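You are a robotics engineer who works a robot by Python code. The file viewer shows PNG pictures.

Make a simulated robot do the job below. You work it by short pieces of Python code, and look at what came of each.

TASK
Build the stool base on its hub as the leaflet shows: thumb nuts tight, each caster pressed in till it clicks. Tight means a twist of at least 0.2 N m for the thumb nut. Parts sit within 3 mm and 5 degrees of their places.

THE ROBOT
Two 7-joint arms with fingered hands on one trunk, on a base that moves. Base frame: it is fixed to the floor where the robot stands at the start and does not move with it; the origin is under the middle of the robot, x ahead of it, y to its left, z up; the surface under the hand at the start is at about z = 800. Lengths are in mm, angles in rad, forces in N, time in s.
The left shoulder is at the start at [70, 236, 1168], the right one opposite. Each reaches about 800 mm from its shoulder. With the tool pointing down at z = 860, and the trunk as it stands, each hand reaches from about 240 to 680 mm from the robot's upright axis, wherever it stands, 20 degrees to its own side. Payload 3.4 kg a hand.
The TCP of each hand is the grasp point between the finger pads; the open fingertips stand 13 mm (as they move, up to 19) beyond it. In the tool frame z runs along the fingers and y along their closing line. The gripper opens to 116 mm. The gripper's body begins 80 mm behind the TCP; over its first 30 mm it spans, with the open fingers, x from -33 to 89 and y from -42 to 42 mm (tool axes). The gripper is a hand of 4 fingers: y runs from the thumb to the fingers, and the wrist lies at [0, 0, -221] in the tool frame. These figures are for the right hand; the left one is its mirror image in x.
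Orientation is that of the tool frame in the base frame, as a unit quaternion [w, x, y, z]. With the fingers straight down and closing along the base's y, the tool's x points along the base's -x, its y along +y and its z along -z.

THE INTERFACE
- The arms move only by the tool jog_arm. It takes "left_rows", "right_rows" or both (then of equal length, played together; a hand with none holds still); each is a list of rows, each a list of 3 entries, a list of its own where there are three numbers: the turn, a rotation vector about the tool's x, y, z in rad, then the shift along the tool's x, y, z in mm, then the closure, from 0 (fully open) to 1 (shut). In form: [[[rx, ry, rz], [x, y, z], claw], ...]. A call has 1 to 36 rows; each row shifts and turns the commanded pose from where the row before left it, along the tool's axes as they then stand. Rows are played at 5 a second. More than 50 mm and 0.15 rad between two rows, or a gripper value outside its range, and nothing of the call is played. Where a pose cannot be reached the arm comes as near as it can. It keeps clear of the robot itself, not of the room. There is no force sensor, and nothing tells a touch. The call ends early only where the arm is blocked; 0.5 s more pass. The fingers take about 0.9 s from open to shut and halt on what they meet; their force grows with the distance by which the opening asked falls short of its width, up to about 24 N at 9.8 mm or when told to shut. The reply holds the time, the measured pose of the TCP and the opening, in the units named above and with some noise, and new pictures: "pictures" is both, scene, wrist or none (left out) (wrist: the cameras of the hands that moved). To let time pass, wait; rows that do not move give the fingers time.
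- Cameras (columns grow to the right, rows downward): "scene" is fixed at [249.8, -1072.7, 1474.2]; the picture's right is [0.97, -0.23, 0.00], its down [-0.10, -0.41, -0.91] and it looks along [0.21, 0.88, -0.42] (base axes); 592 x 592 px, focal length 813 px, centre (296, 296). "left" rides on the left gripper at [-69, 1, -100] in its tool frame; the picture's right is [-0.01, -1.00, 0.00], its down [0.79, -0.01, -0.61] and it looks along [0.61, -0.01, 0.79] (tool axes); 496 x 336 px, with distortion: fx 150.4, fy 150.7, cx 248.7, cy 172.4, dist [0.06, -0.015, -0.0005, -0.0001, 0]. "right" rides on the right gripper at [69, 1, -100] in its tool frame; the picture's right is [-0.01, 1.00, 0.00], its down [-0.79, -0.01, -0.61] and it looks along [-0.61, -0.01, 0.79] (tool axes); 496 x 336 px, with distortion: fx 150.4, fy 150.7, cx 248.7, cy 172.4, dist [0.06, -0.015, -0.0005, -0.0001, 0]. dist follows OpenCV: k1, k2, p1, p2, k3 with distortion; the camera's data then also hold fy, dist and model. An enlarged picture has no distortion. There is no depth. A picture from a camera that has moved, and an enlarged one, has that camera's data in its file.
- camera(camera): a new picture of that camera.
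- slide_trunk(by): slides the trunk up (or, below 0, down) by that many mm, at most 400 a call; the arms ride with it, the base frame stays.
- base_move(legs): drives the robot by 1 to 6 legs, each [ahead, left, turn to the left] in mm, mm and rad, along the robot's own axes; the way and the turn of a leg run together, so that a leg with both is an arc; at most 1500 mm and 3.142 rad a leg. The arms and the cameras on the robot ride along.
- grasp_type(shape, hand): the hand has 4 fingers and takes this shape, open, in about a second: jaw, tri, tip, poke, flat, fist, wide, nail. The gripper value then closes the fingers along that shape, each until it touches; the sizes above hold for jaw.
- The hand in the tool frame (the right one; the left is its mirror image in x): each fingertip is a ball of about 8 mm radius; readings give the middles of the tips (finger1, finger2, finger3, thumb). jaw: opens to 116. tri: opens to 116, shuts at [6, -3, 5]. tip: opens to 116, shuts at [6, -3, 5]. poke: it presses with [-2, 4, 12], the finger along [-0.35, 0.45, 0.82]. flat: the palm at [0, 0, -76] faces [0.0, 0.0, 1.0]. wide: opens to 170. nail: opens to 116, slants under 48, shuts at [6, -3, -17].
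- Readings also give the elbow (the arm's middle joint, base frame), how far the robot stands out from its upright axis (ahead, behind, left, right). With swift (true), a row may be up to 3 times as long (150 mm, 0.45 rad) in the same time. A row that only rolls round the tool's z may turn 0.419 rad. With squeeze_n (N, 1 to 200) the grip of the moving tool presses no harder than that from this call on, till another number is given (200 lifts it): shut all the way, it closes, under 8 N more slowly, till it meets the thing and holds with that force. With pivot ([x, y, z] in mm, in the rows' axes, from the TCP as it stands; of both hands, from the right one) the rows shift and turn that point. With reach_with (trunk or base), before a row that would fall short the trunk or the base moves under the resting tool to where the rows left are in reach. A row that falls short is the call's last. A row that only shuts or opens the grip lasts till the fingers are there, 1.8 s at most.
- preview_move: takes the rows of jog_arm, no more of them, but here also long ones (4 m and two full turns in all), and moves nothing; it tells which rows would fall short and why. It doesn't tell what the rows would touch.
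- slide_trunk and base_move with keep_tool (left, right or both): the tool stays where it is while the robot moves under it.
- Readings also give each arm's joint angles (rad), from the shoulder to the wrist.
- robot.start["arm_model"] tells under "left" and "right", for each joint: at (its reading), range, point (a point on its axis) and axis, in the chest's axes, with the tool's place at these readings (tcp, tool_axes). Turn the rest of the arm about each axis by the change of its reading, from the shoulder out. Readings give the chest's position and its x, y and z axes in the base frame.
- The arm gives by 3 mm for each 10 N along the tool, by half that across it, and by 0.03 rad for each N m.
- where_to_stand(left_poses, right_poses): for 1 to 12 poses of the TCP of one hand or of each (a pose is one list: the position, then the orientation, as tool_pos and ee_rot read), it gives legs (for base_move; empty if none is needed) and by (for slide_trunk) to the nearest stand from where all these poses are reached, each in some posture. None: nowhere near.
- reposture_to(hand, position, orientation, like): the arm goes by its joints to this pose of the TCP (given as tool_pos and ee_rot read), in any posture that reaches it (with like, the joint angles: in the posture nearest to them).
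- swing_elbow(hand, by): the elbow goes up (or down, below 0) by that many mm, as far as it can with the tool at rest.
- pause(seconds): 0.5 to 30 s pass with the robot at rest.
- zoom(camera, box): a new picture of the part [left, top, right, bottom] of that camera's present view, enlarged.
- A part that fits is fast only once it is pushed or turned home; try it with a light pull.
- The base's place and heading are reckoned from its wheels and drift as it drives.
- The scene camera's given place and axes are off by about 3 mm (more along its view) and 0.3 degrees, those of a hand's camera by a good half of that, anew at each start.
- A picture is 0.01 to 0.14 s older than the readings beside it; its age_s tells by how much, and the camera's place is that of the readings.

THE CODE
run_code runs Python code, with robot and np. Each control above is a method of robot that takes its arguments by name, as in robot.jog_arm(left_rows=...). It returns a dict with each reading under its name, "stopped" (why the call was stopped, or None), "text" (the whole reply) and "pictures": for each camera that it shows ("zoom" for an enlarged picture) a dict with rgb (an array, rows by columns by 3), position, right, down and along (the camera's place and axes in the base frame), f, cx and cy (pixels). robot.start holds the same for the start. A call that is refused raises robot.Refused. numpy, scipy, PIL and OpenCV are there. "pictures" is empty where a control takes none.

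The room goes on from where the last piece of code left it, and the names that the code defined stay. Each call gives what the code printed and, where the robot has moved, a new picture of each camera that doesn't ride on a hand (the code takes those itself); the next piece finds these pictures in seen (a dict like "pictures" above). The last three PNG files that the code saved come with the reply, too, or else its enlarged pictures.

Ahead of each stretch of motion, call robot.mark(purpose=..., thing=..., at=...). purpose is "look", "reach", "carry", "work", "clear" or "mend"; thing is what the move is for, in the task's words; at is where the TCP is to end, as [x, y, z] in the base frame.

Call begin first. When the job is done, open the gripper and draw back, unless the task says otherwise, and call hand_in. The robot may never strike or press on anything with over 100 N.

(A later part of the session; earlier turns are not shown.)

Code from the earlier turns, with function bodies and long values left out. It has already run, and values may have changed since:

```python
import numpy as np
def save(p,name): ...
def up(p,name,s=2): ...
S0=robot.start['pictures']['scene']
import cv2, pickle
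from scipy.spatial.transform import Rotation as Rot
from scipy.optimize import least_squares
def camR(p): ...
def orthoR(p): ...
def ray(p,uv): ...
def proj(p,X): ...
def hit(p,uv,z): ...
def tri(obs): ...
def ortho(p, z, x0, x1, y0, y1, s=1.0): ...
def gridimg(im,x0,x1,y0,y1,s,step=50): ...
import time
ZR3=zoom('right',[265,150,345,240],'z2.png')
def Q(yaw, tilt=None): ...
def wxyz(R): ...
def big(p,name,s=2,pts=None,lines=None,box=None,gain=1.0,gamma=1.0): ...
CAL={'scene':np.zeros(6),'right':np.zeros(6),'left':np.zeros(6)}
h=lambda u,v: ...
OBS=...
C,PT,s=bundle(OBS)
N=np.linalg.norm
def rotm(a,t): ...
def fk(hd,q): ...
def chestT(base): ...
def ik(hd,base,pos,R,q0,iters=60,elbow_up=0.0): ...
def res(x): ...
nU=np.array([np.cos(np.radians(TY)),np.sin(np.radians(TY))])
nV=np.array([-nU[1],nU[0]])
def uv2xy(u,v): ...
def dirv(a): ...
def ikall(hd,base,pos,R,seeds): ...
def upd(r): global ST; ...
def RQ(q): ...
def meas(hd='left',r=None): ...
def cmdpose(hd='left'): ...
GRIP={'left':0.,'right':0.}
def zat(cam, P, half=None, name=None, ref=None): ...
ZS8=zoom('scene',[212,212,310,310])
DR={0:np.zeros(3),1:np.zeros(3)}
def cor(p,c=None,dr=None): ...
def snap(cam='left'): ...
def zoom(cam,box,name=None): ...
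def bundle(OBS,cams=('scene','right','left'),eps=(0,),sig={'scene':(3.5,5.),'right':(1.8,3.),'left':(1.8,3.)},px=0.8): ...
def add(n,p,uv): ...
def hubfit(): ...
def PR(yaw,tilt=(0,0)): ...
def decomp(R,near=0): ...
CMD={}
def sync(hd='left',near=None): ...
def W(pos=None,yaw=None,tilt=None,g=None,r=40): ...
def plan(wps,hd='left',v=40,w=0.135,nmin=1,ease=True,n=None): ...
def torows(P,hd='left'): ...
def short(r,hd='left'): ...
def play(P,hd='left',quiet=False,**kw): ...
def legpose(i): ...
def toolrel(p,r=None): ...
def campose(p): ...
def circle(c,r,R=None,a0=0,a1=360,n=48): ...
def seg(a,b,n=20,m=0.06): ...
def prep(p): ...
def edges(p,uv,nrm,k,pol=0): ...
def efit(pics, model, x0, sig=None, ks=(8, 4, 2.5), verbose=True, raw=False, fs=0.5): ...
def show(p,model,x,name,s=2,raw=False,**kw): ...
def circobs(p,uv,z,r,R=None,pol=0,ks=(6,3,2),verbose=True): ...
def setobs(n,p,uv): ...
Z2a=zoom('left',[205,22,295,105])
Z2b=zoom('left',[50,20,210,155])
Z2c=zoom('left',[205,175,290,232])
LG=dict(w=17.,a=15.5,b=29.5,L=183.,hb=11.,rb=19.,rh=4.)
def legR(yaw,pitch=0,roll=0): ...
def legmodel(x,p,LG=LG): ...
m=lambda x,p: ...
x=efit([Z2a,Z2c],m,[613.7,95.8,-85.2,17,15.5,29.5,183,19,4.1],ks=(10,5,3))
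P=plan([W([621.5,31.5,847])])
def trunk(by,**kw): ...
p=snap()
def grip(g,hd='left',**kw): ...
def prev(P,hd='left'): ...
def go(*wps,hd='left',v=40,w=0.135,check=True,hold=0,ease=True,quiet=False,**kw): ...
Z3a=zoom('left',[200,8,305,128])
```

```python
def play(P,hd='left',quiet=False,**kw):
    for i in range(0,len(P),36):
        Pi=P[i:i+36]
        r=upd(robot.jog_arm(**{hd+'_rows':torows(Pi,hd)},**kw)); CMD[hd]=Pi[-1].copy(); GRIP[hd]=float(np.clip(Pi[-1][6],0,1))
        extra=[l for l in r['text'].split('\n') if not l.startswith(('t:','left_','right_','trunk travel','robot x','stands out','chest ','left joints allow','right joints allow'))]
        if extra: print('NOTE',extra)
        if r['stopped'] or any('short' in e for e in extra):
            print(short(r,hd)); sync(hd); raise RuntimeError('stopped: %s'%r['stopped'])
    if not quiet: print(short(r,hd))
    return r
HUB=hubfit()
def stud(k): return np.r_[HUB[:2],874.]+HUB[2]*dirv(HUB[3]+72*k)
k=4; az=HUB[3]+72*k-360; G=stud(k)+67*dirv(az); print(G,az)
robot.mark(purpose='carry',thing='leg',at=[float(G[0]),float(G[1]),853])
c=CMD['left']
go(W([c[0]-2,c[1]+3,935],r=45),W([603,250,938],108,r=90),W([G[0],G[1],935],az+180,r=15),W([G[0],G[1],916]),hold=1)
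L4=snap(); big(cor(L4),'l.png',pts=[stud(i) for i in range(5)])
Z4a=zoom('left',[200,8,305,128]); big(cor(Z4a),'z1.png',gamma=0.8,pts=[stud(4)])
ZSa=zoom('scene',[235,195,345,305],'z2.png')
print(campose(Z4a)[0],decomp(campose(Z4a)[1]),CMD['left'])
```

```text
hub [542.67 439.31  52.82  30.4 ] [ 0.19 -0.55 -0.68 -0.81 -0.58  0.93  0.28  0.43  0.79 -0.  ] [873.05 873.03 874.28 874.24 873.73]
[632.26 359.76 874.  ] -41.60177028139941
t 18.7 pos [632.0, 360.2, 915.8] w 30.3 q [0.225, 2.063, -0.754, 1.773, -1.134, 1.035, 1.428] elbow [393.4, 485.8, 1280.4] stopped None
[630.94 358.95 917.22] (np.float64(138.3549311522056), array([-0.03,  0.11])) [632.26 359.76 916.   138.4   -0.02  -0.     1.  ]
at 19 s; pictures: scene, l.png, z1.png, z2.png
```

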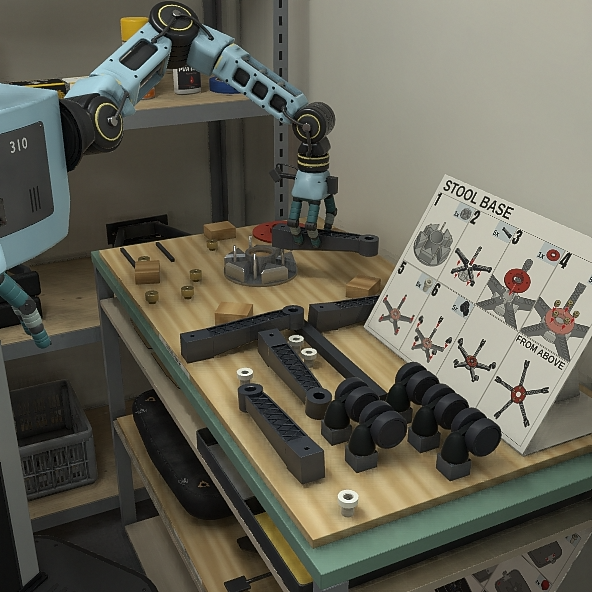

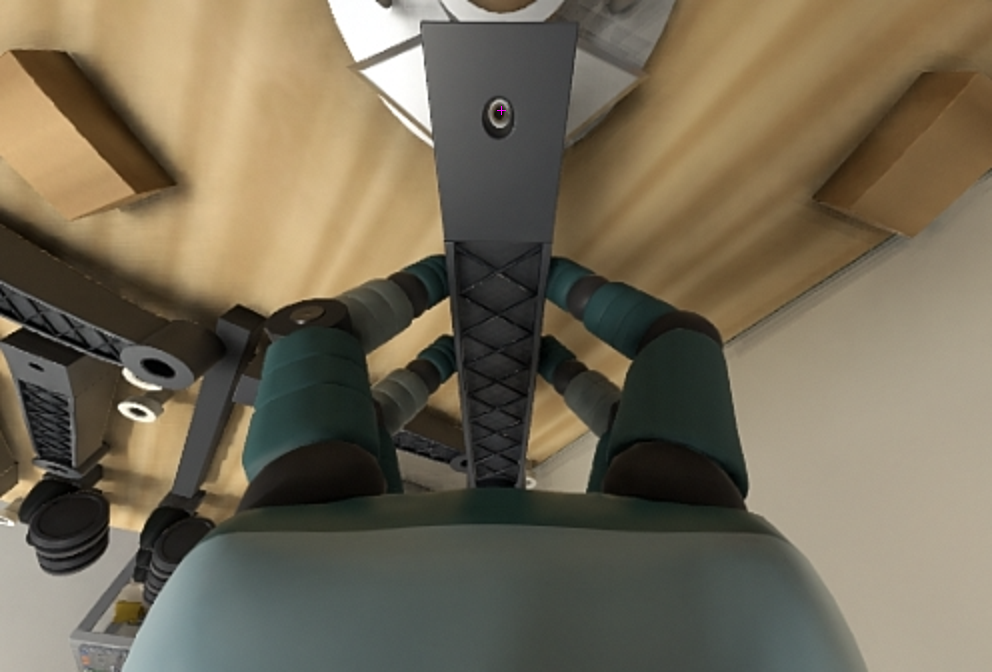

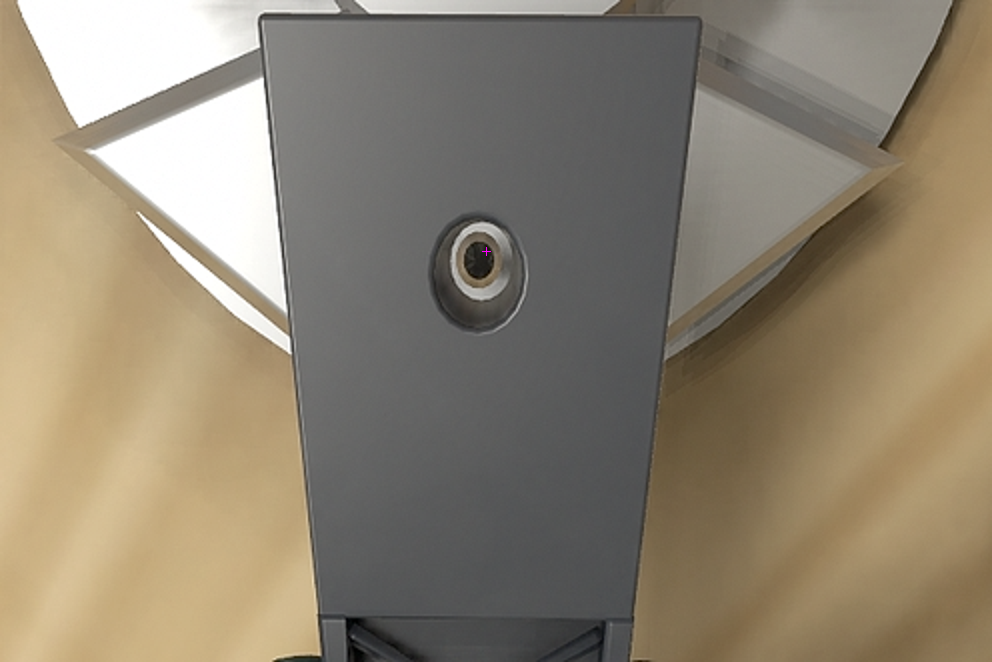

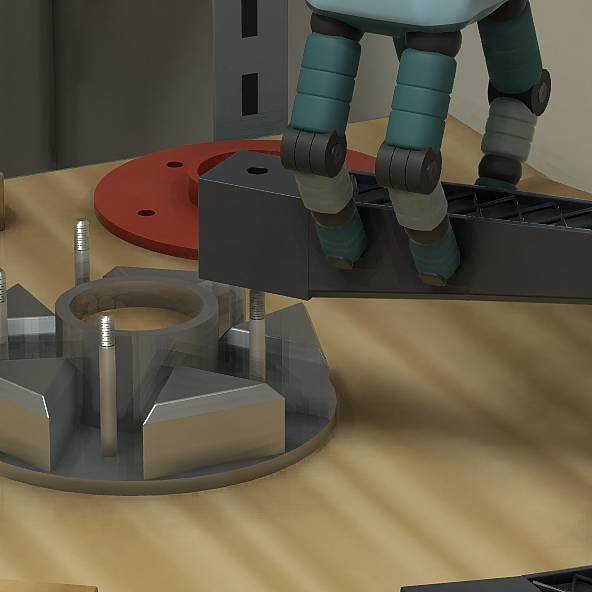

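```python
def legroot(x,p,bottom=True):
    R=legR(*x[3:6]); T=lambda P:R.apply(P)+x[:3]; w,a,b=LG['w'],LG['a'],LG['b']
    Ls=[T(seg((-a,-w,0),(-a,w,0))),T(seg((-a,w,0),(b,w,0))),T(seg((-a,-w,0),(b,-w,0))),T(seg((b,-w+4,0),(b,w-4,0),10)),T(circle((0,0,0),LG['rh'],n=30))]
    if bottom: Ls.append(T(circle((0,0,-40),3.75,n=30)))
    return Ls
Z4b=zoom('left',[208,30,291,86])
c=hit(cor(Z4a),h(478,272),920.5)
xl=efit([Z4a,Z4b],legroot,[*c,az,0,0],sig=[5,5,3,3,2,1],ks=(4,2.5,2))
show(Z4b,legroot,xl,'z1.png',s=3,gamma=0.8,box=(170,90,330,230))
st=hit(cor(Z4a),h(479,259),874); print('stud',st,stud(4),'hole bottom',legR(*xl[3:]).apply([0,0,-40])+xl[:3])
a,b=hit(cor(Z4a),[h(88,151),h(871,172)],845.3); print(a,b,np.degrees(np.arctan2(*(b-a)[1::-1]))-90,(a+b)/2-st, PT['w1'])
a,b=hit(cor(Z4a),[h(53,141),h(906,163)],839); print(a,b,np.degrees(np.arctan2(*(b-a)[1::-1]))-90)
```

```text
fit [582.55 402.49 924.01 -41.56   0.65   0.64] n 213 med 0.32 inl 0.74
stud [582.17 403.   874.  ] [582.16 404.25 874.  ] hole bottom [582.51 403.12 884.02]
[534.71 367.7  845.3 ] [612.94 453.69 845.3 ] -42.29244950511616 [ -8.35   7.69 -28.7 ] [534.56 368.29 846.02]
[528.83 363.34 839.  ] [616.65 460.05 839.  ] -42.24336184983835
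at 19 s; pictures: z1.png
```

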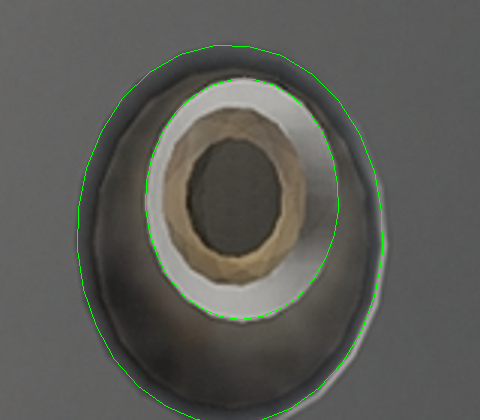

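```python
def moved(Rw,pivot,dpos,c=None):
    c=CMD['left'] if c is None else c
    pos=Rw.apply(c[:3]-pivot)+pivot+np.asarray(dpos,float); yaw,t=decomp(Rw*PR(c[3],c[4:6]),c[3]); return pos,yaw,t
Rz=lambda a:Rot.from_euler('z',a,degrees=True)
pos,yaw,t=moved(Rz(-0.7),st,[-0.3,-0.1,0])
robot.mark(purpose='carry',thing='leg',at=[float(pos[0]),float(pos[1]),852])
P1=plan([W(pos-[0,0,3],yaw,t,r=2),W(pos-[0,0,16])],v=6,ease=False)
c0=CMD['left'].copy(); CMD['left']=P1[-1].copy(); P2=plan([W(np.r_[pos[:2],852.5])],v=14); CMD['left']=c0
P=np.r_[P1,P2,P2[-1:]]; print(len(P),prev(P)); play(P)
Z5a=zoom('left',[200,8,305,128]); big(Z5a,'z1.png',gamma=0.8)
ZSa=zoom('scene',[240,200,390,320],'z2.png')
print(campose(Z5a)[0],decomp(campose(Z5a)[1]),CMD['left'])
```

```text
9 every row is in reach
t 21.0 pos [632.3, 358.2, 854.3] w 30.9 q [0.131, 1.936, -0.763, 1.731, -1.239, 0.932, 1.463] elbow [412.3, 484.5, 1250.0] stopped None
[630.02 357.43 854.89] (np.float64(137.85951353385133), array([-0.01,  0.13])) [631.43 359.05 852.5  137.7   -0.02  -0.     1.  ]
at 21 s; pictures: scene, z1.png, z2.png
```

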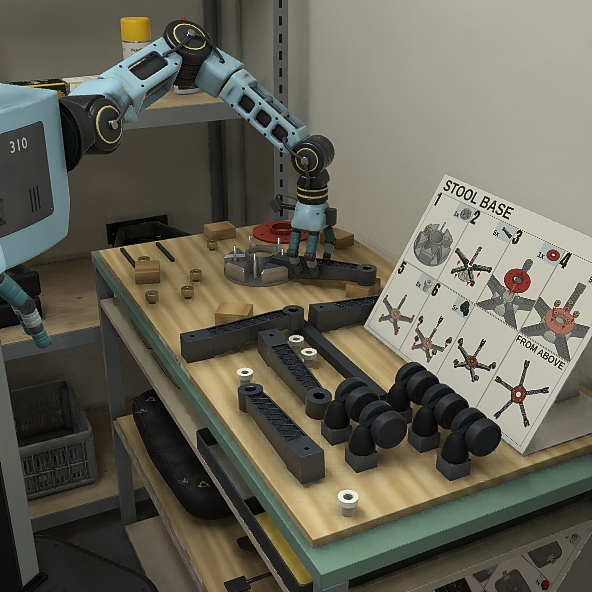

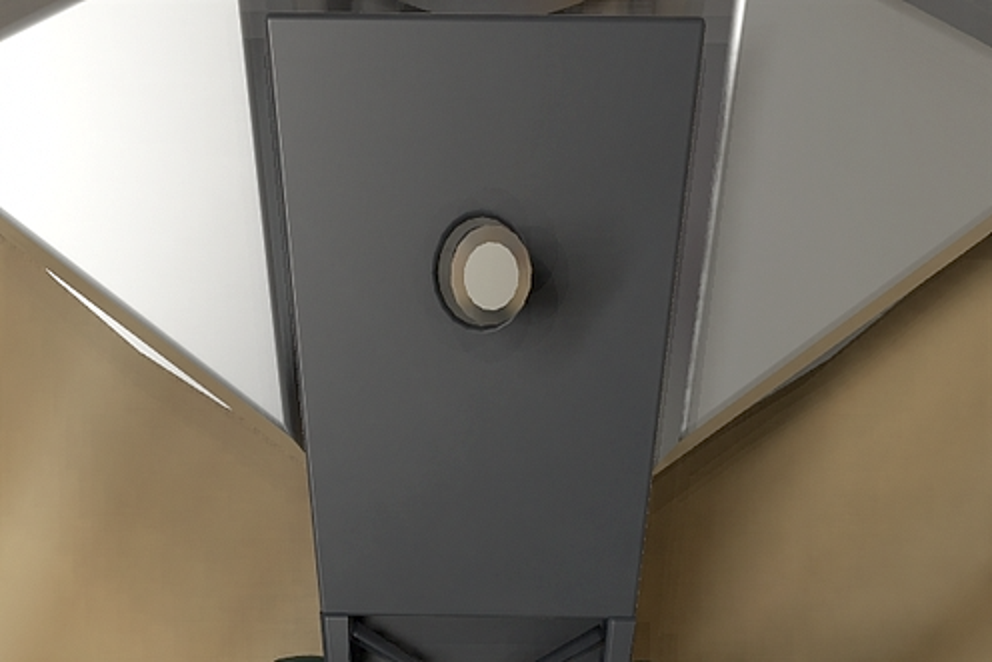

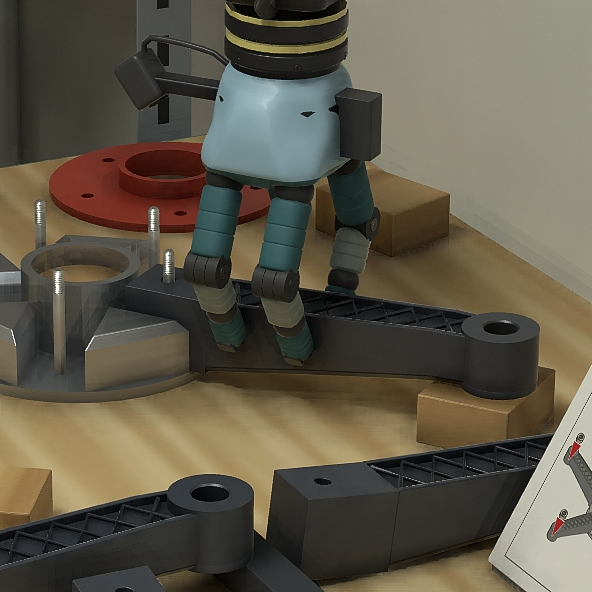

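```python
setobs('t3',Z4a,h(479,259)); setobs('t3',Z5a,circobs(Z5a,h(491,276),874,2.0,ks=(3,2)))
setobs('w1',Z4a,h(88,151)); 
ZSb=zoom('scene',[212,212,310,310]); 
A=np.asarray(ZSb['rgb']).astype(float);B=np.asarray(ZS8['rgb']).astype(float)
def shiftof(A,B,box):
    x0,y0,x1,y1=box; a=A[y0:y1,x0:x1].mean(2).astype(np.float32); b=B[y0:y1,x0:x1].mean(2).astype(np.float32)
    M=np.eye(2,3,dtype=np.float32); cv2.findTransformECC(b,a,M,cv2.MOTION_TRANSLATION); return M[:,2]
print('hub shift px',shiftof(A,B,(60,190,290,460)))
s=bundle(OBS,px=0.6); HUB=hubfit()
print(hit(cor(S0),(365,327),813),hit(cor(ZR3),(242,229),845),PT['l5h'],hit(cor(ZR3),(241,268),839))
setobs('l5B',ZR3,(242,229)); 
ZR5=zoom('right',[0,0,496,336],'z1.png')
```

```text
fit [582.58 402.2    2.03] n 48 med 0.09 inl 1.0
hub shift px [-0.05  0.04]
rms 0.7730618674304365 max 3.6674115329277988
scene [-0.12 -0.22  2.33  4.53  2.15 -0.55] +- [2.36 2.08 2.93 1.34 1.63 2.44]
right [ 0.15  1.41  2.14 -0.14 -0.34  5.33] +- [0.98 1.2  1.34 2.26 1.73 1.75]
left [ 1.32  0.67 -0.25 -3.97 -4.28 -1.13] +- [0.56 1.12 1.24 2.4  1.68 1.46]
drift {0: array([ -3.83,   1.78, -16.51])}
hub [543.05 438.51  52.59  30.18] [ 0.22 -0.67 -0.46 -0.61 -0.56  0.7   0.13  0.21  0.68  0.37] [875.96 876.11 877.   876.79 876.68]
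[671.75 151.68 813.  ] [773.38 197.42 845.  ] [593.56 161.39 857.59] [844.26 211.2  839.  ]
at 21 s; pictures: z1.png
```

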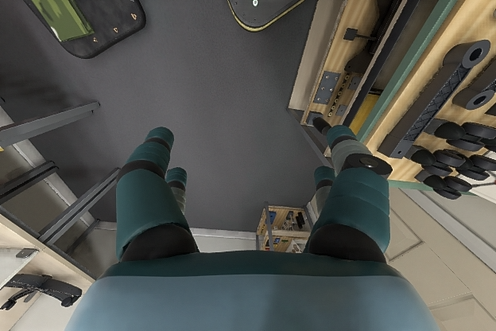

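```python
STOP={}
def skey(p): return (p['cam'],)+tuple(np.round(p['position'],1))
def cor(p,c=None,dr=None,sp=None):
    c=CAL[p['cam']] if c is None else c
    dr=DR[p['ep']] if dr is None else dr
    if p['cam']!='scene':
        c=c+(STOP.get(skey(p),0) if sp is None else sp)
    M=orthoR(p); q=dict(p)
    pos=np.asarray(p['position'])+c[:3]@M
    M2=Rot.from_rotvec(c[3:]*1e-3).as_matrix().T@M
    Rz_=rotm((0,0,1),dr[2]*1e-3)
    q['position']=Rz_@pos+np.r_[dr[:2],0]
    q['right'],q['down'],q['along']=M2@Rz_.T
    return q
from scipy.sparse import lil_matrix
def bundle(OBS,cams=('scene','right','left'),eps=(0,),sig={'scene':(3.5,5.),'right':(1.8,3.),'left':(1.8,3.)},px=0.7,extra=None):
    names=[n for n in OBS if len(OBS[n])>1]
    pics={id(p):p for n in names for p,_ in OBS[n]}
    per={k:[(i,uv) for i,n in enumerate(names) for p,uv in OBS[n] if id(p)==k] for k in pics}
    stops=sorted({skey(p) for p in pics.values() if p['cam']!='scene'})
    X0=np.array([tri([(cor(p),uv) for p,uv in OBS[n]])[0] for n in names]); nc=6*len(cams); ne=3*len(eps); ns=6*len(stops)
    ss=np.array([.7,.7,.7,1.2,1.2,1.2]); cache={}
    def res(x):
        C=dict(CAL); C.update({c:x[6*i:6*i+6] for i,c in enumerate(cams)})
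        D=dict(DR); D.update({e:x[nc+3*i:nc+3*i+3] for i,e in enumerate(eps)})
        SP=x[nc+ne:nc+ne+ns].reshape(-1,6); X=x[nc+ne+ns:].reshape(-1,3); r=[]
        for k,p in pics.items():
            idx=[i for i,_ in per[k]]; sp=SP[stops.index(skey(p))] if p['cam']!='scene' else np.zeros(6)
            key=np.r_[C[p['cam']],D[p['ep']],sp,X[idx].ravel()].tobytes()
            if cache.get(k,(None,))[0]!=key:
                uv=np.array([u for _,u in per[k]],float)
                val=((proj(cor(p,C[p['cam']],D[p['ep']],sp),X[idx])-uv)/px).ravel()
                if len(cache)<len(pics) or x is None or np.array_equal(x,cur[0]): cache[k]=(key,val)
                r.append(val)
            else: r.append(cache[k][1])
        for c in cams: r+= [C[c][:3]/sig[c][0],C[c][3:]/sig[c][1]]
        for e in eps: r.append(D[e]/np.array([8,8,15.]))
        r.append((SP/ss).ravel())
        if extra: r.append(extra(dict(zip(names,X))))
        return np.concatenate(r)
    cur=[None]
    def jac(x):
        cur[0]=x.copy(); f=res(x); J=np.empty((len(f),len(x)))
        for i in range(len(x)):
            y=x.copy(); y[i]+=1e-4; J[:,i]=(res(y)-f)/1e-4
        return J
    x0=np.r_[np.concatenate([CAL[c] for c in cams]),np.concatenate([DR[e] for e in eps]+[[]]),np.concatenate([STOP.get(k,np.zeros(6)) for k in stops]),X0.ravel()]
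    s=least_squares(res,x0,jac=jac,loss='soft_l1',f_scale=1.5,max_nfev=25,ftol=1e-4)
    CAL.update({c:s.x[6*i:6*i+6] for i,c in enumerate(cams)}); DR.update({e:s.x[nc+3*i:nc+3*i+3] for i,e in enumerate(eps)})
    STOP.update(dict(zip(stops,s.x[nc+ne:nc+ne+ns].reshape(-1,6))))
    PT.update(dict(zip(names,s.x[nc+ne+ns:].reshape(-1,3))))
    sd=np.sqrt(np.diag(np.linalg.inv(s.jac.T@s.jac)))[:nc+ne]
    print('rms %.2f max %.2f'%(np.std(s.fun),np.abs(s.fun).max()))
    for i,c in enumerate(cams): print(c,CAL[c],'+-',sd[6*i:6*i+6])
    print('drift',{e:DR[e] for e in eps})
    return s
def level(X):
    r=[]
    for grp,sg in ((('t0','t1','t2','t3','t4'),.15),(('n1','n2','n3','n4','n5'),.4),(('s1','s2','s3','s4'),.2),(('p0','p1','p2','p3'),.2),(('l1h','l4h'),.2),(('l1B','l4B'),.2),(('l2h','l3h','l5h'),.2),(('w1','w2','w3','w4','w5'),.3)):
        z=np.array([X[k][2] for k in grp if k in X]); r+=list((z-z.mean())/sg)
    T5=np.array([X[k] for k in ('t2','t4','t1','t0','t3')]); zc=T5[:,0]+1j*T5[:,1]; F=np.fft.fft(zc)/5
    r+=[f(F[i])/0.05 for i in (2,3,4) for f in (np.real,np.imag)]
    return np.array(r)
t0=time.time(); s=bundle(OBS,extra=level); HUB=hubfit(); print(time.time()-t0)
for k,v in STOP.items(): print(k,v)
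for k in ('l4h','l1h','l1B','l5h','l2h','l2B','l3h','l3B','s1','n1','p0','b0','w1','l1e'): print(k,PT[k])
```

```text
rms 0.54 max 2.66
scene [ 0.29 -0.56  1.12  3.68  1.93 -2.26] +- [2.44 1.83 2.89 0.96 1.62 1.57]
right [-0.52  1.04  1.94 -0.45 -1.2   3.33] +- [1.24 1.3  1.43 2.14 1.7  1.89]
left [ 0.88  1.46  0.16 -0.79 -2.08 -0.52] +- [0.67 1.09 1.19 2.19 1.88 1.88]
drift {0: array([ -3.56,   2.45, -16.66])}
hub [542.85 437.52  51.99  30.13] [ 0.01 -0.    0.   -0.01 -0.03  0.01  0.03  0.01 -0.01 -0.01] [875.92 875.95 875.96 875.92 875.92]
6.508335590362549
('left', np.float64(392.0), np.float64(348.4), np.float64(1157.8)) [-0.05  0.47 -0.05 -0.32  0.06  0.  ]
('left', np.float64(538.8), np.float64(161.6), np.float64(1228.3)) [-0.04 -0.15  0.18  0.28 -0.32 -0.14]
('left', np.float64(578.4), np.float64(403.0), np.float64(955.0)) [ 0.12 -0.45 -0.32  0.12  0.02  0.01]
('left', np.float64(578.9), np.float64(404.1), np.float64(1017.3)) [-0.21 -0.01  0.26 -0.11  0.03 -0.06]
('left', np.float64(611.5), np.float64(99.9), np.float64(1015.7)) [ 0.33  0.37 -0.05 -0.09 -0.09  0.1 ]
('right', np.float64(342.0), np.float64(26.8), np.float64(1179.4)) [-0.08  0.15  0.24 -0.07 -0.19  0.44]
l4h [614.05  96.68 853.6 ]
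l1h [359.34 113.72 853.64]
l1B [538.89 147.78 864.25]
l5h [593.8  161.01 857.09]
l2h [484.44  78.88 857.04]
l2B [ 514.15 -101.56  845.44]
l3h [ 458.95 -238.32  857.05]
l3B [421.03 -59.19 845.66]
s1 [424.71   1.74 840.06]
n1 [313.11 343.63 834.1 ]
p0 [589.26 636.95 819.3 ]
b0 [521.97 391.39 819.76]
w1 [534.82 368.   847.66]
l1e [347.23  94.35 814.67]
at 21 s; pictures: none, as the robot has not moved
```

```python
def stud(k): return np.r_[HUB[:2],876.]+HUB[2]*dirv(HUB[3]+72*k)
def leggrasp(hh,az,pitch,d,depth=5.0):
    R=legR(az,pitch); pos=hh+R.apply([d,0,-depth]); t=pitch*dirv(az+90)[:2]
    return pos,t,R.apply([0,0,1])
hh=PT['l5h']; B=hit(cor(ZR3),(242,229),845.6); az=np.degrees(np.arctan2(*(B-hh)[1::-1])); print(B,az,N(B-hh))
G,t,upv=leggrasp(hh,az,7.1,45,6); print(G,t)
robot.mark(purpose='clear',thing='leg',at=[631,359,900])
grip(0.55)
robot.mark(purpose='reach',thing='leg',at=[float(a) for a in G])
c=CMD['left']
go(W([c[0],c[1],925],r=40),W(G+upv*85,az+180,t,r=30),W(G+upv*45),hold=1)
p=snap(); big(cor(p),'l.png',pts=[hh,B])
Za=zoom('left',[195,45,305,160]); Zb=zoom('left',[205,195,290,252])
def legfull(x,p):
    R=legR(*x[3:6]); T=lambda P:R.apply(P)+x[:3]
    return legroot(x,p,False)+[T(circle((LG['L'],0,LG['hb']),LG['rb']))]
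LG.update(w=16.85,a=15.6,b=30.3,rh=4.25)
xl=efit([Za,Zb],legfull,[*hh,az,7.1,0],sig=[5,5,2,3,1,.5],ks=(12,6,3,2))
show(Za,legfull,xl,'z1.png',gamma=0.8); show(Zb,legfull,xl,'z2.png',gamma=0.8)
print(campose(Za)[0],decomp(campose(Za)[1],180),CMD['left'])
```

```text
[772.3  196.41 845.6 ] 11.216593088293019 182.33493078699337
[636.87 169.56 845.57] [-1.38  6.96]
t 22.1 pos [631.6, 359.4, 852.7] w 51.6 q [0.127, 1.934, -0.761, 1.73, -1.243, 0.934, 1.466] elbow [412.3, 484.5, 1250.0] stopped None
[[-18.9, 34.0, 5.2], [19.3, 34.0, 4.2], [18.8, -33.5, 3.9], [-19.0, -34.1, 4.9]]
t 24.9 pos [642.5, 171.5, 891.6] w 51.5 q [-0.815, 2.201, 0.258, 1.513, -0.909, 1.065, 2.573] elbow [478.4, 359.3, 1265.0] stopped None
fit [592.97 160.64 856.54  11.49   6.76  -0.03] n 154 med 0.31 inl 0.87
[640.28 169.1  891.46] (np.float64(191.10011847103038), array([-1.31,  6.75])) [642.33 170.64 890.23 191.22  -1.38   6.96   0.55]
at 25 s; pictures: scene, l.png, z1.png, z2.png
```

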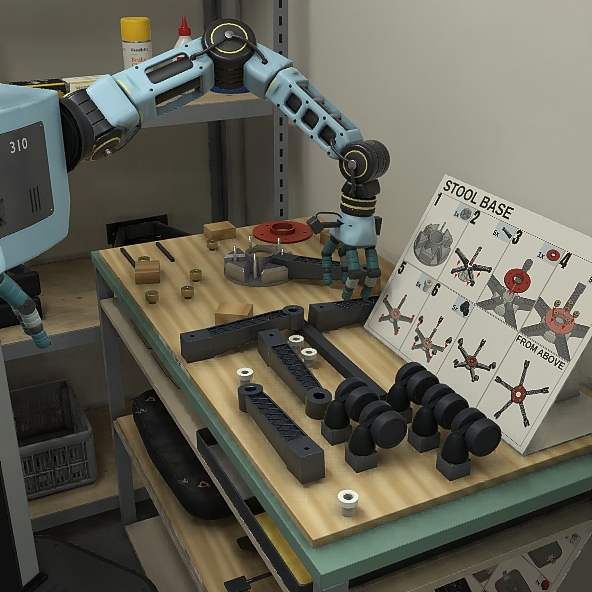

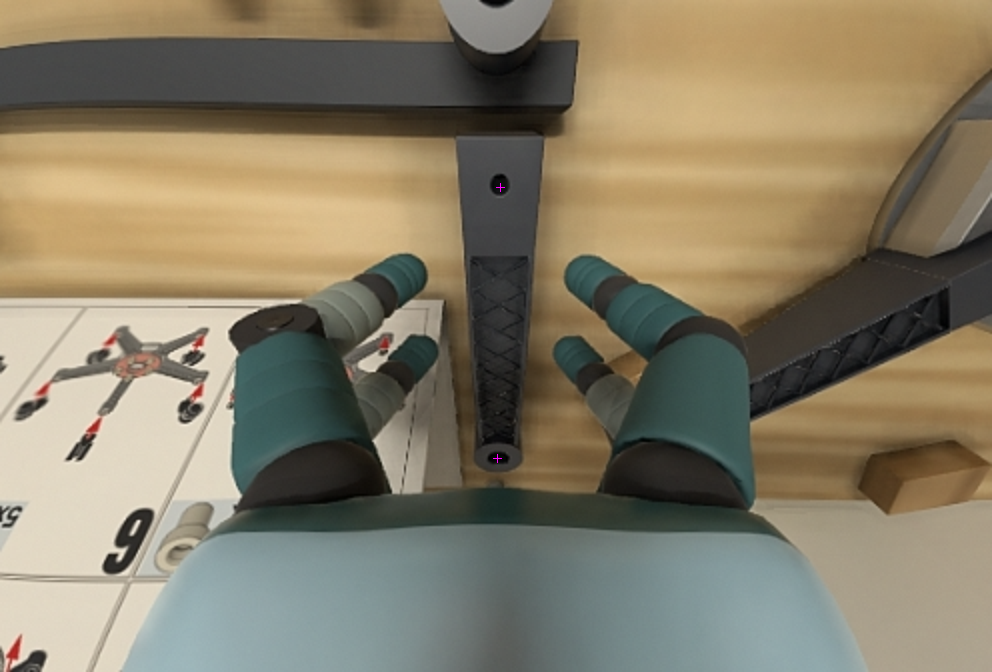

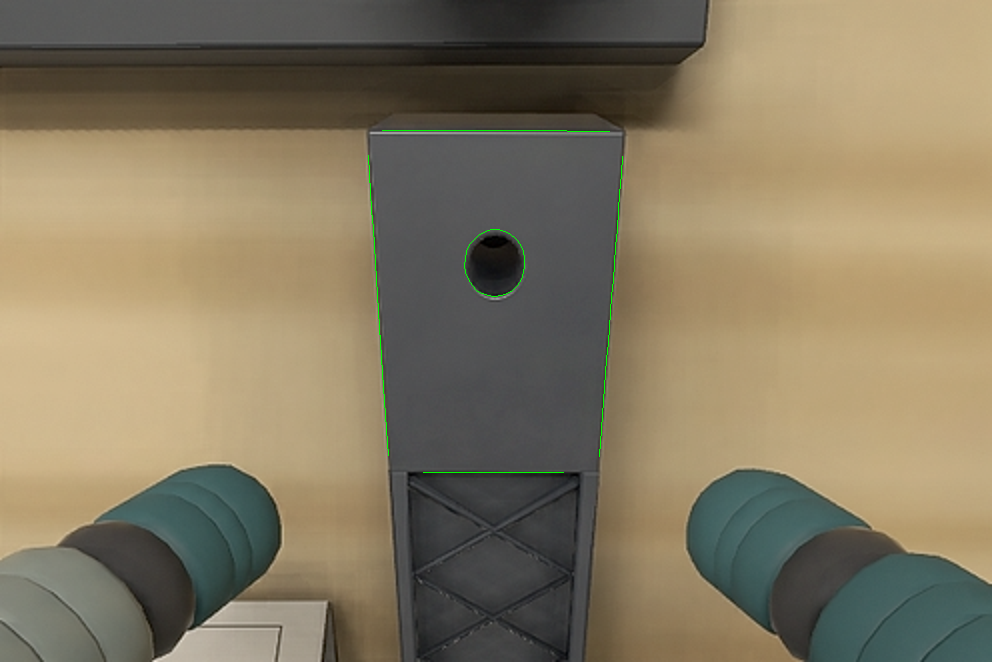

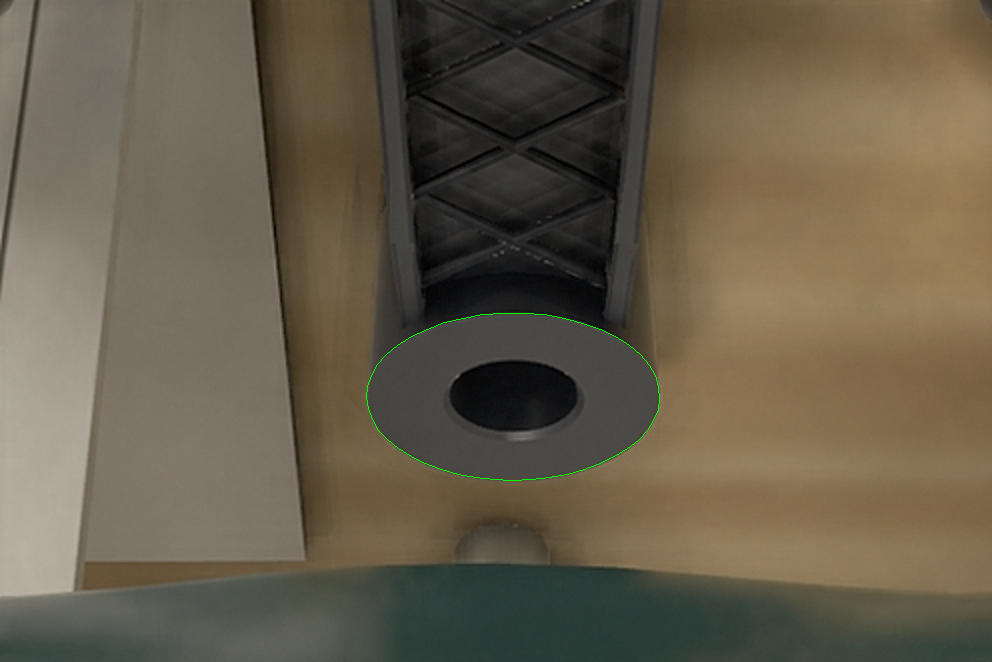

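```python
def toolof(p): return campose(cor(p,c=np.zeros(6)))
def intool(p,X):
    a,R=toolof(p); return R.inv().apply(np.asarray(X)-a)
def legin(p,xl):
    a,R=toolof(p); Rr=R.inv()*legR(*xl[3:6])*Rot.from_euler('x',180,degrees=True)
    return R.inv().apply(xl[:3]-a),np.degrees(Rr.as_rotvec())
c=hit(cor(Z4a),h(478,272),923); x4=efit([Z4a,Z4b],legroot,[*c,-41.6,0,0],sig=[5,5,3,3,2,1],ks=(4,2.5,2)); print('first leg in hand',legin(Z4a,x4))
print('this leg',legin(Za,xl))
cn=hit(cor(Za),h(330,602),817); print('card corner',cn,cn[:2]@nU,cn[:2]@nV,intool(Za,cn))
```

```text
fit [581.92 402.37 923.44 -41.58   0.56   0.67] n 215 med 0.39 inl 0.72
first leg in hand (array([-65.65,  -0.08,  -6.36]), array([ 0.76, -0.5 , -0.06]))
this leg (array([-43.53,  -0.8 ,  40.42]), array([-0.09,  0.11, -0.38]))
card corner [665.69 139.58 817.  ] 679.9974676915982 -14.935778991396617 [28.02 33.89 71.61]
at 25 s; pictures: none, as the robot has not moved
```

```python
def tshift(v,rv=(0,0,0),c=None):
    c=CMD['left'] if c is None else c
    R=PR(c[3],c[4:6]); yaw,t=decomp(R*Rot.from_rotvec(np.radians(rv)),c[3]); return c[:3]+R.apply(v),yaw,t
pos,yaw,t=tshift([0.5,-0.5,46],(0,0,-0.35))
go(W(pos,yaw,t),v=20)
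grip(1.0)
Zc=zoom('left',[190,45,310,175]); 
a,R=toolof(Zc); xl2=efit([Zc],lambda x,p:legroot(x,p,False),xl,sig=[5,5,2,2,.5,.5],ks=(12,6,3,2)); print(legin(Zc,xl2))
show(Zc,lambda x,p:legroot(x,p,False),xl2,'z1.png',gamma=0.8)
ZSa=zoom('scene',[295,250,395,350],'z2.png')
```

```text
t 26.1 pos [636.1, 170.0, 844.4] w 51.5 q [-0.965, 2.201, 0.305, 1.494, -0.93, 0.967, 2.587] elbow [486.2, 351.3, 1243.3] stopped None
t 27.8 pos [636.9, 168.3, 845.3] w 29.8 q [-0.965, 2.201, 0.305, 1.494, -0.93, 0.965, 2.587] elbow [486.2, 351.3, 1243.3] stopped None
[[-18.8, 22.7, 3.2], [19.1, 22.9, 4.1], [18.7, -20.2, 4.4], [-19.2, -20.1, 4.2]]
fit [593.97 157.97 857.03  11.71   7.95  -0.17] n 106 med 0.25 inl 0.78
(array([-43.69,   1.74,  -6.83]), array([-0.29, -0.92, -0.17]))
at 28 s; pictures: scene, z1.png, z2.png
```

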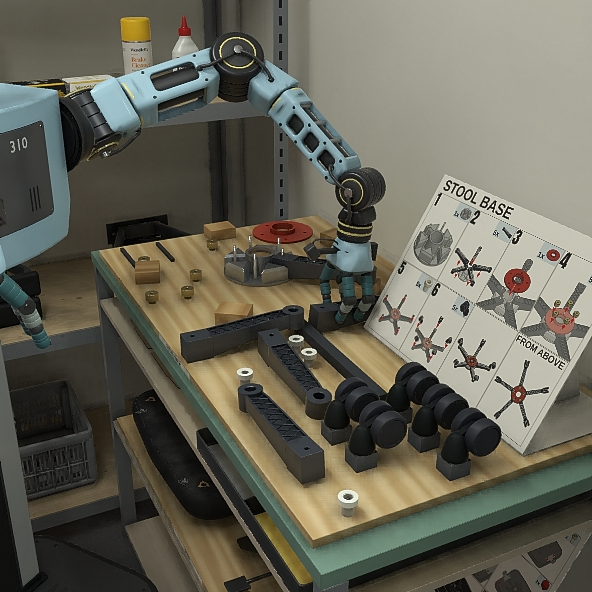

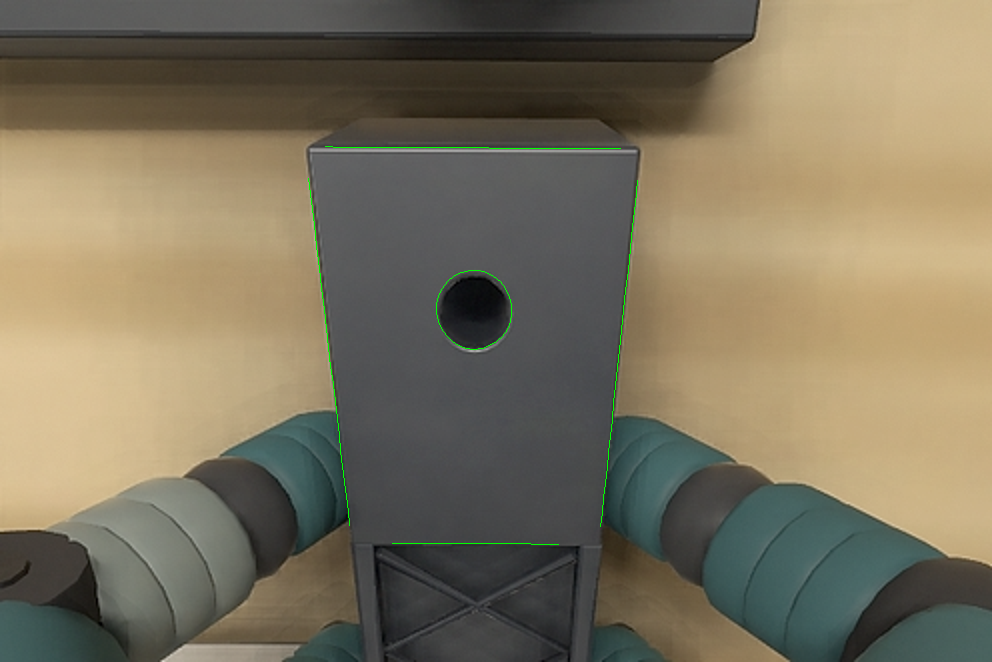

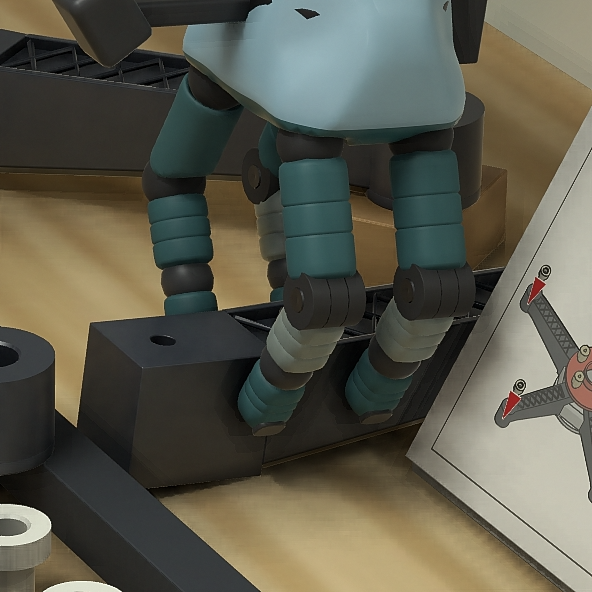

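```python
def hand_for_leg(inh,hole,az,near):
    hv,rv=inh; Rr=Rot.from_rotvec(np.radians(rv))
    Rt=legR(az)*Rot.from_euler('x',180,degrees=True)*Rr.inv()
    yaw,t=decomp(Rt,near); return np.asarray(hole)-Rt.apply(hv),yaw,t
inh=(np.array([-43.7,1.7,-6.8]),np.array([-0.2,-0.5,-0.17]))
k=0; az=HUB[3]+72*k
pos,yaw,t=hand_for_leg(inh,stud(k)+[0,0,47],az,az+180); print(pos,yaw,t)
robot.mark(purpose='carry',thing='leg',at=[float(pos[0]),float(pos[1]),853])
c=CMD['left']
go(W([c[0]-2,c[1]+8,900],r=25),W([c[0]-6,c[1]+50,942],tilt=t,r=50),W(pos+[0,0,20],yaw,t,r=15),W(pos+[1,0.5,0]),hold=1)
p=snap(); big(cor(p),'l.png',pts=[stud(i) for i in range(5)])
Za=zoom('left',[150,0,350,140]); big(cor(Za),'z1.png',gamma=0.8,pts=[stud(i) for i in range(5)])
Zc=zoom('left',[190,45,310,175])
ZSa=zoom('scene',[235,180,365,300],'z2.png')
print(campose(Za)[0],decomp(campose(Za)[1],180),CMD['left'])
```

```text
[624.86 486.97 916.59] 209.96199402159067 [ 0.42 -0.33]
t 30.7 pos [626.9, 488.4, 916.3] w 29.8 q [0.37, 2.168, -1.131, 1.614, -0.927, 0.965, 2.234] elbow [362.2, 498.2, 1298.5] stopped None
[623.91 488.04 917.74] (np.float64(210.17352421008087), array([ 0.22, -0.09])) [625.86 487.47 916.59 209.96   0.42  -0.33   1.  ]
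at 31 s; pictures: scene, l.png, z1.png, z2.png
```

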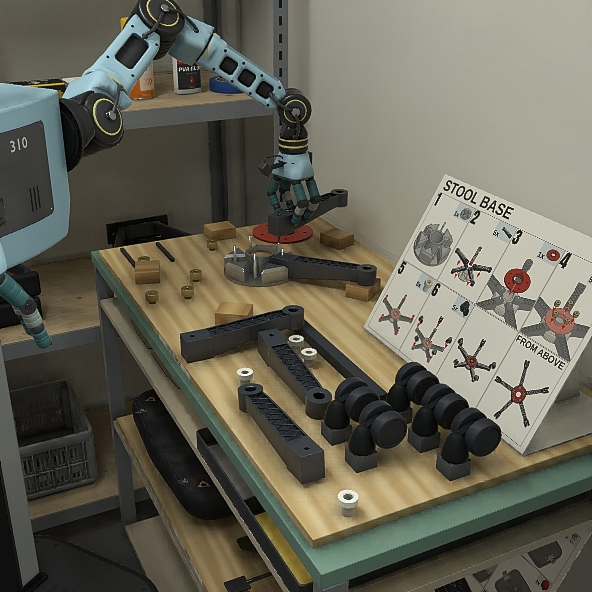

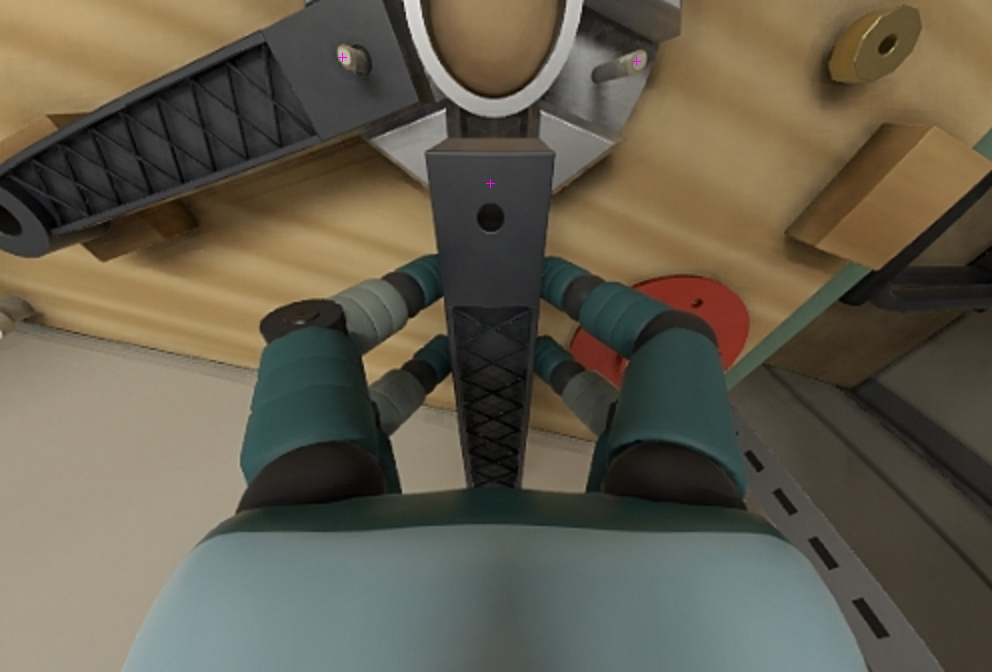

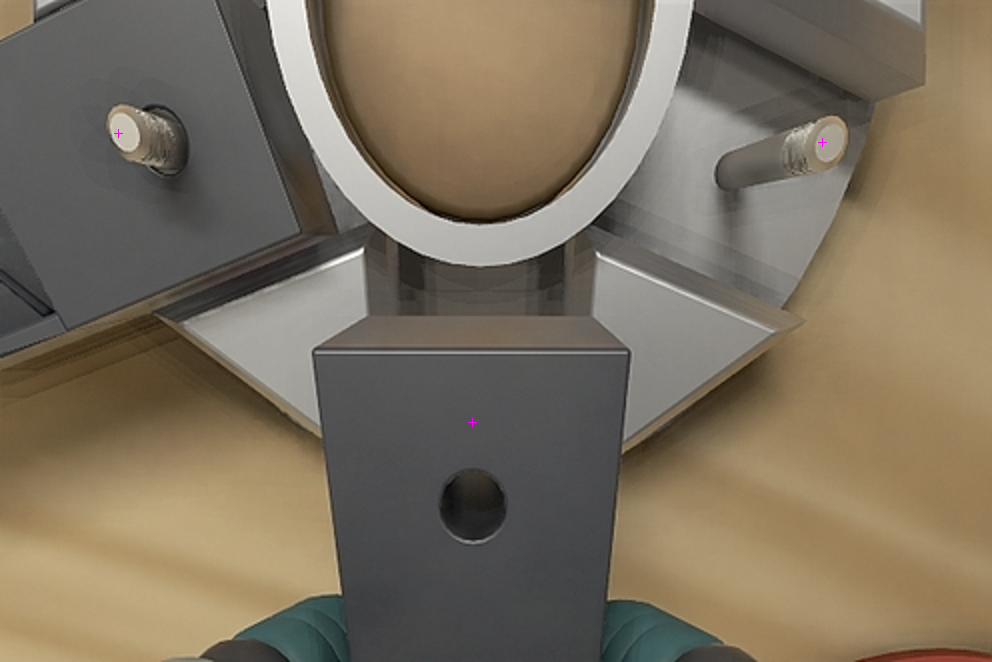

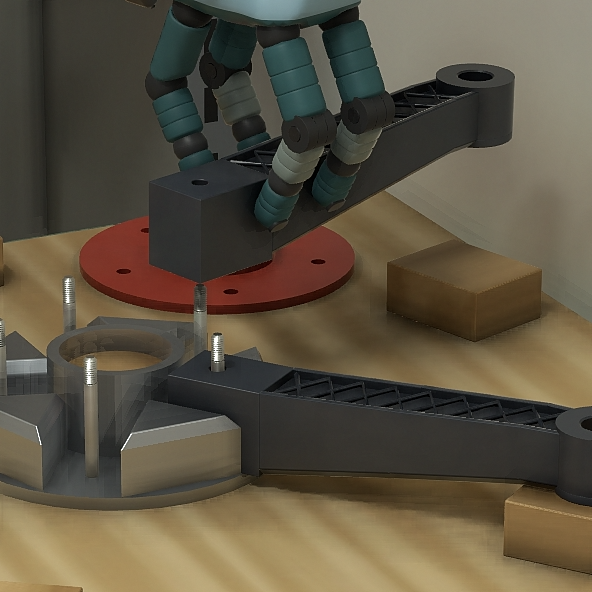

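```python
Zs1=zat('left',stud(4)[None],ref=p); Zs2=zat('left',stud(1)[None],ref=p)
a=hit(cor(Za),h(124,131),876); b=hit(cor(Za),h(829,141),876)
xa=efit([Zs1],lambda x,p:[circle([x[0],x[1],876],x[2],n=24)],[*a[:2],2.0],ks=(3,2)); xb=efit([Zs2],lambda x,p:[circle([x[0],x[1],876],x[2],n=24)],[*b[:2],2.0],ks=(3,2))
print('dist',N(xa[:2]-xb[:2]),2*52*np.sin(np.radians(72)))
setobs('t3',Zs1,proj(cor(Zs1),[*xa[:2],876])[0]); setobs('t4',Zs2,proj(cor(Zs2),[*xb[:2],876])[0])
tube=lambda x,p:[circle([x[0],x[1],x[2]],x[3],a0=-30,a1=100) if p['cam']=='left' else circle([x[0],x[1],x[2]],x[3])]
xt=efit([Za,ZS8],tube,[*HUB[:2],858,30],ks=(10,5,3))
def legend(x,p):
    R=legR(*x[3:6]); T=lambda P:R.apply(P)+x[:3]
    return legroot(x,p,False)+[T(seg((-LG['a'],-LG['w'],-39.8),(-LG['a'],LG['w'],-39.8),24))]
c=hit(cor(Za),h(473,505),924)
xl=efit([Zc],legend,[*c,az,0,0],sig=[5,5,3,2,2,.5],ks=(6,3,2)); print(legin(Zc,xl))
show(Zc,legend,xl,'z1.png',gamma=0.7); show(Za,tube,xt,'z2.png')
print('boss from scene',tri([(cor(ZSa),(476,75)),(dict(position=xl[:3]+183*dirv(xl[3])+[0,0,500],right=[1,0,0],down=[0,-1,0],along=[0,0,-1],f=100,cx=0,cy=0),(0,0))]), 'hole',tri([(cor(ZSa),(199.5,181.5)),(cor(Zc),proj(cor(Zc),xl[:3])[0])]))
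```

```text
fit [581.   403.61   1.98] n 24 med 0.09 inl 1.0
fit [531.42 489.34   1.99] n 24 med 0.08 inl 1.0
dist 99.0406447696189 98.90987769469596
fit [542.6  438.43 858.75  30.75] n 86 med 0.26 inl 0.83
fit [587.57 464.5  924.78  30.59   0.59  -0.09] n 130 med 0.31 inl 0.79
(array([-43.22,   2.06,  -7.2 ]), array([-0.24, -0.78, -0.42]))
boss from scene (array([745.79, 557.42, 934.51]), [0.73, 0.73]) hole (array([587.89, 464.41, 925.16]), [0.4, 0.4])
at 31 s; pictures: z1.png, z2.png
```

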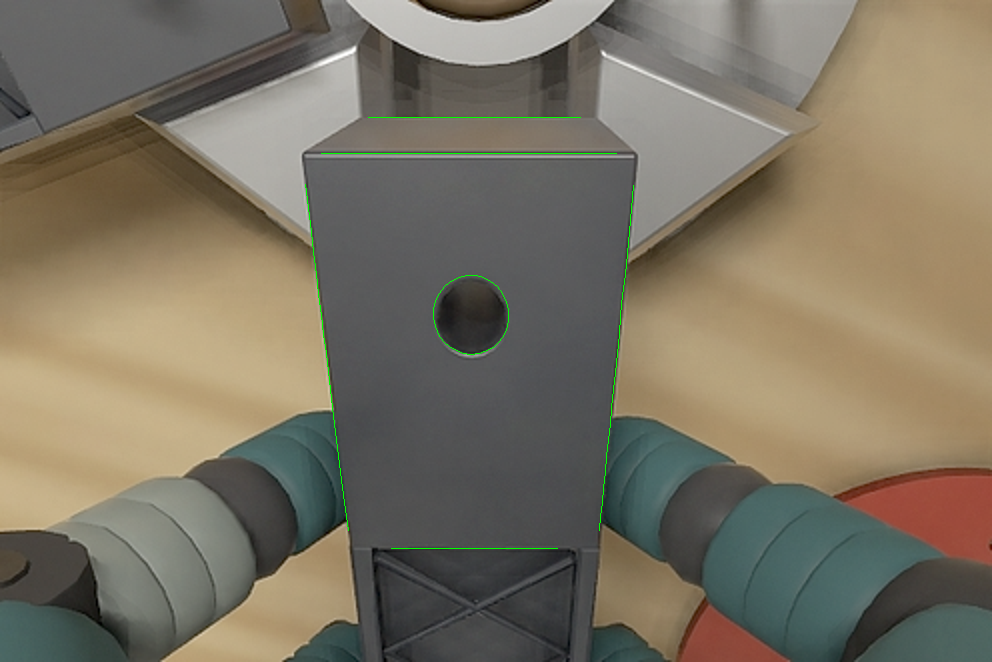

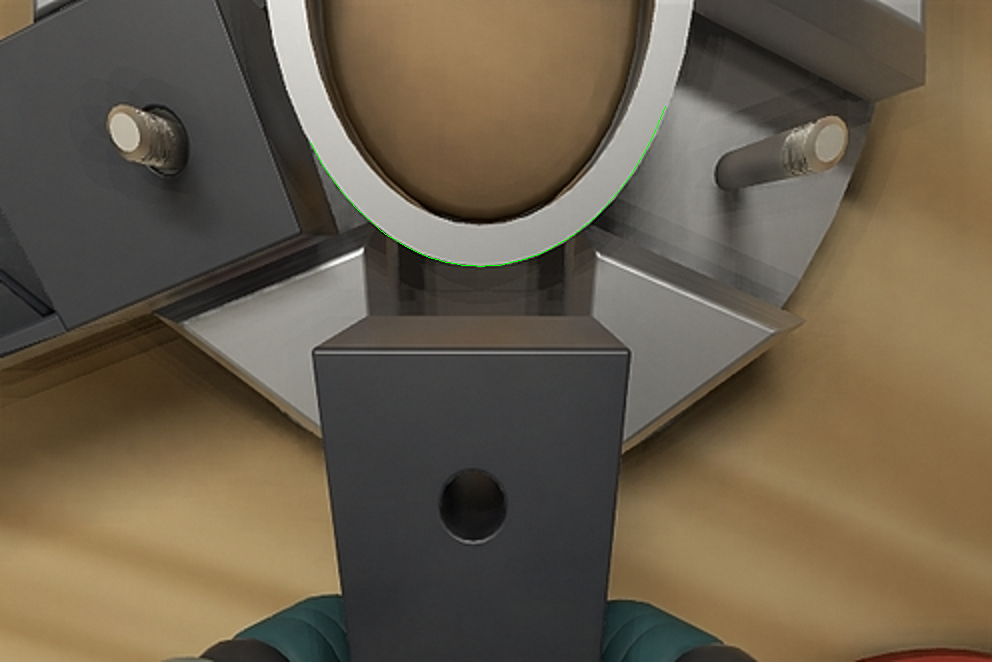

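```python
ZLEG=859.0
def insert_leg(xl,st,az,press=1.0):
    Rl=legR(*xl[3:6]); bot=xl[:3]+Rl.apply([0,0,-40]); Rw=legR(az)*Rl.inv()
    d=np.r_[st[:2]-bot[:2],0]; pos,yaw,t=moved(Rw,bot,d); drop=bot[2]+40-ZLEG+press; gap=bot[2]-876
    print('corr',d,np.degrees(Rw.as_rotvec()),'drop',drop,'gap',gap)
    P1=plan([W(pos-[0,0,max(gap-4,1)],yaw,t,r=1),W(pos-[0,0,gap+8])],v=6,ease=False)
    c0=CMD['left'].copy(); CMD['left']=P1[-1].copy(); P2=plan([W(pos-[0,0,drop])],v=15); CMD['left']=c0
    P=np.r_[P1,P2,P2[-1:]]; t=prev(P)
    if not t.startswith('every'): raise RuntimeError(t)
    robot.mark(purpose='carry',thing='leg',at=[float(a) for a in P[-1][:3]])
    return play(P)
def from_neigh(a,b):
    # a: stud k-1, b: stud k+1
    d=b[:2]-a[:2]; az=np.degrees(np.arctan2(d[1],d[0]))-90
    return (a[:2]+b[:2])/2+52*(1-np.cos(np.radians(72)))*dirv(az)[:2],az
st,az=from_neigh(xa,xb); print(st,az)
insert_leg(xl,st,az)
Za=zoom('left',[150,0,350,140]); big(Za,'z1.png',gamma=0.8)
ZSa=zoom('scene',[235,190,365,310],'z2.png')
print(campose(Za)[0],decomp(campose(Za)[1],180),CMD['left'])
```

```text
[587.31 464.46] 30.038721113082588
corr [0.06 0.22 0.  ] [ 0.37 -0.46 -0.55] drop 66.78327490007052 gap 8.783274900070523
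t 32.8 pos [624.3, 486.7, 851.5] w 29.8 q [0.305, 2.037, -1.176, 1.583, -0.981, 0.817, 2.26] elbow [386.5, 499.8, 1267.6] stopped None
[622.97 485.94 853.24] (np.float64(209.37325639967628), array([ 0.65, -0.71])) [625.88 487.11 850.26 209.41   0.79  -0.8    1.  ]
at 33 s; pictures: scene, z1.png, z2.png
```

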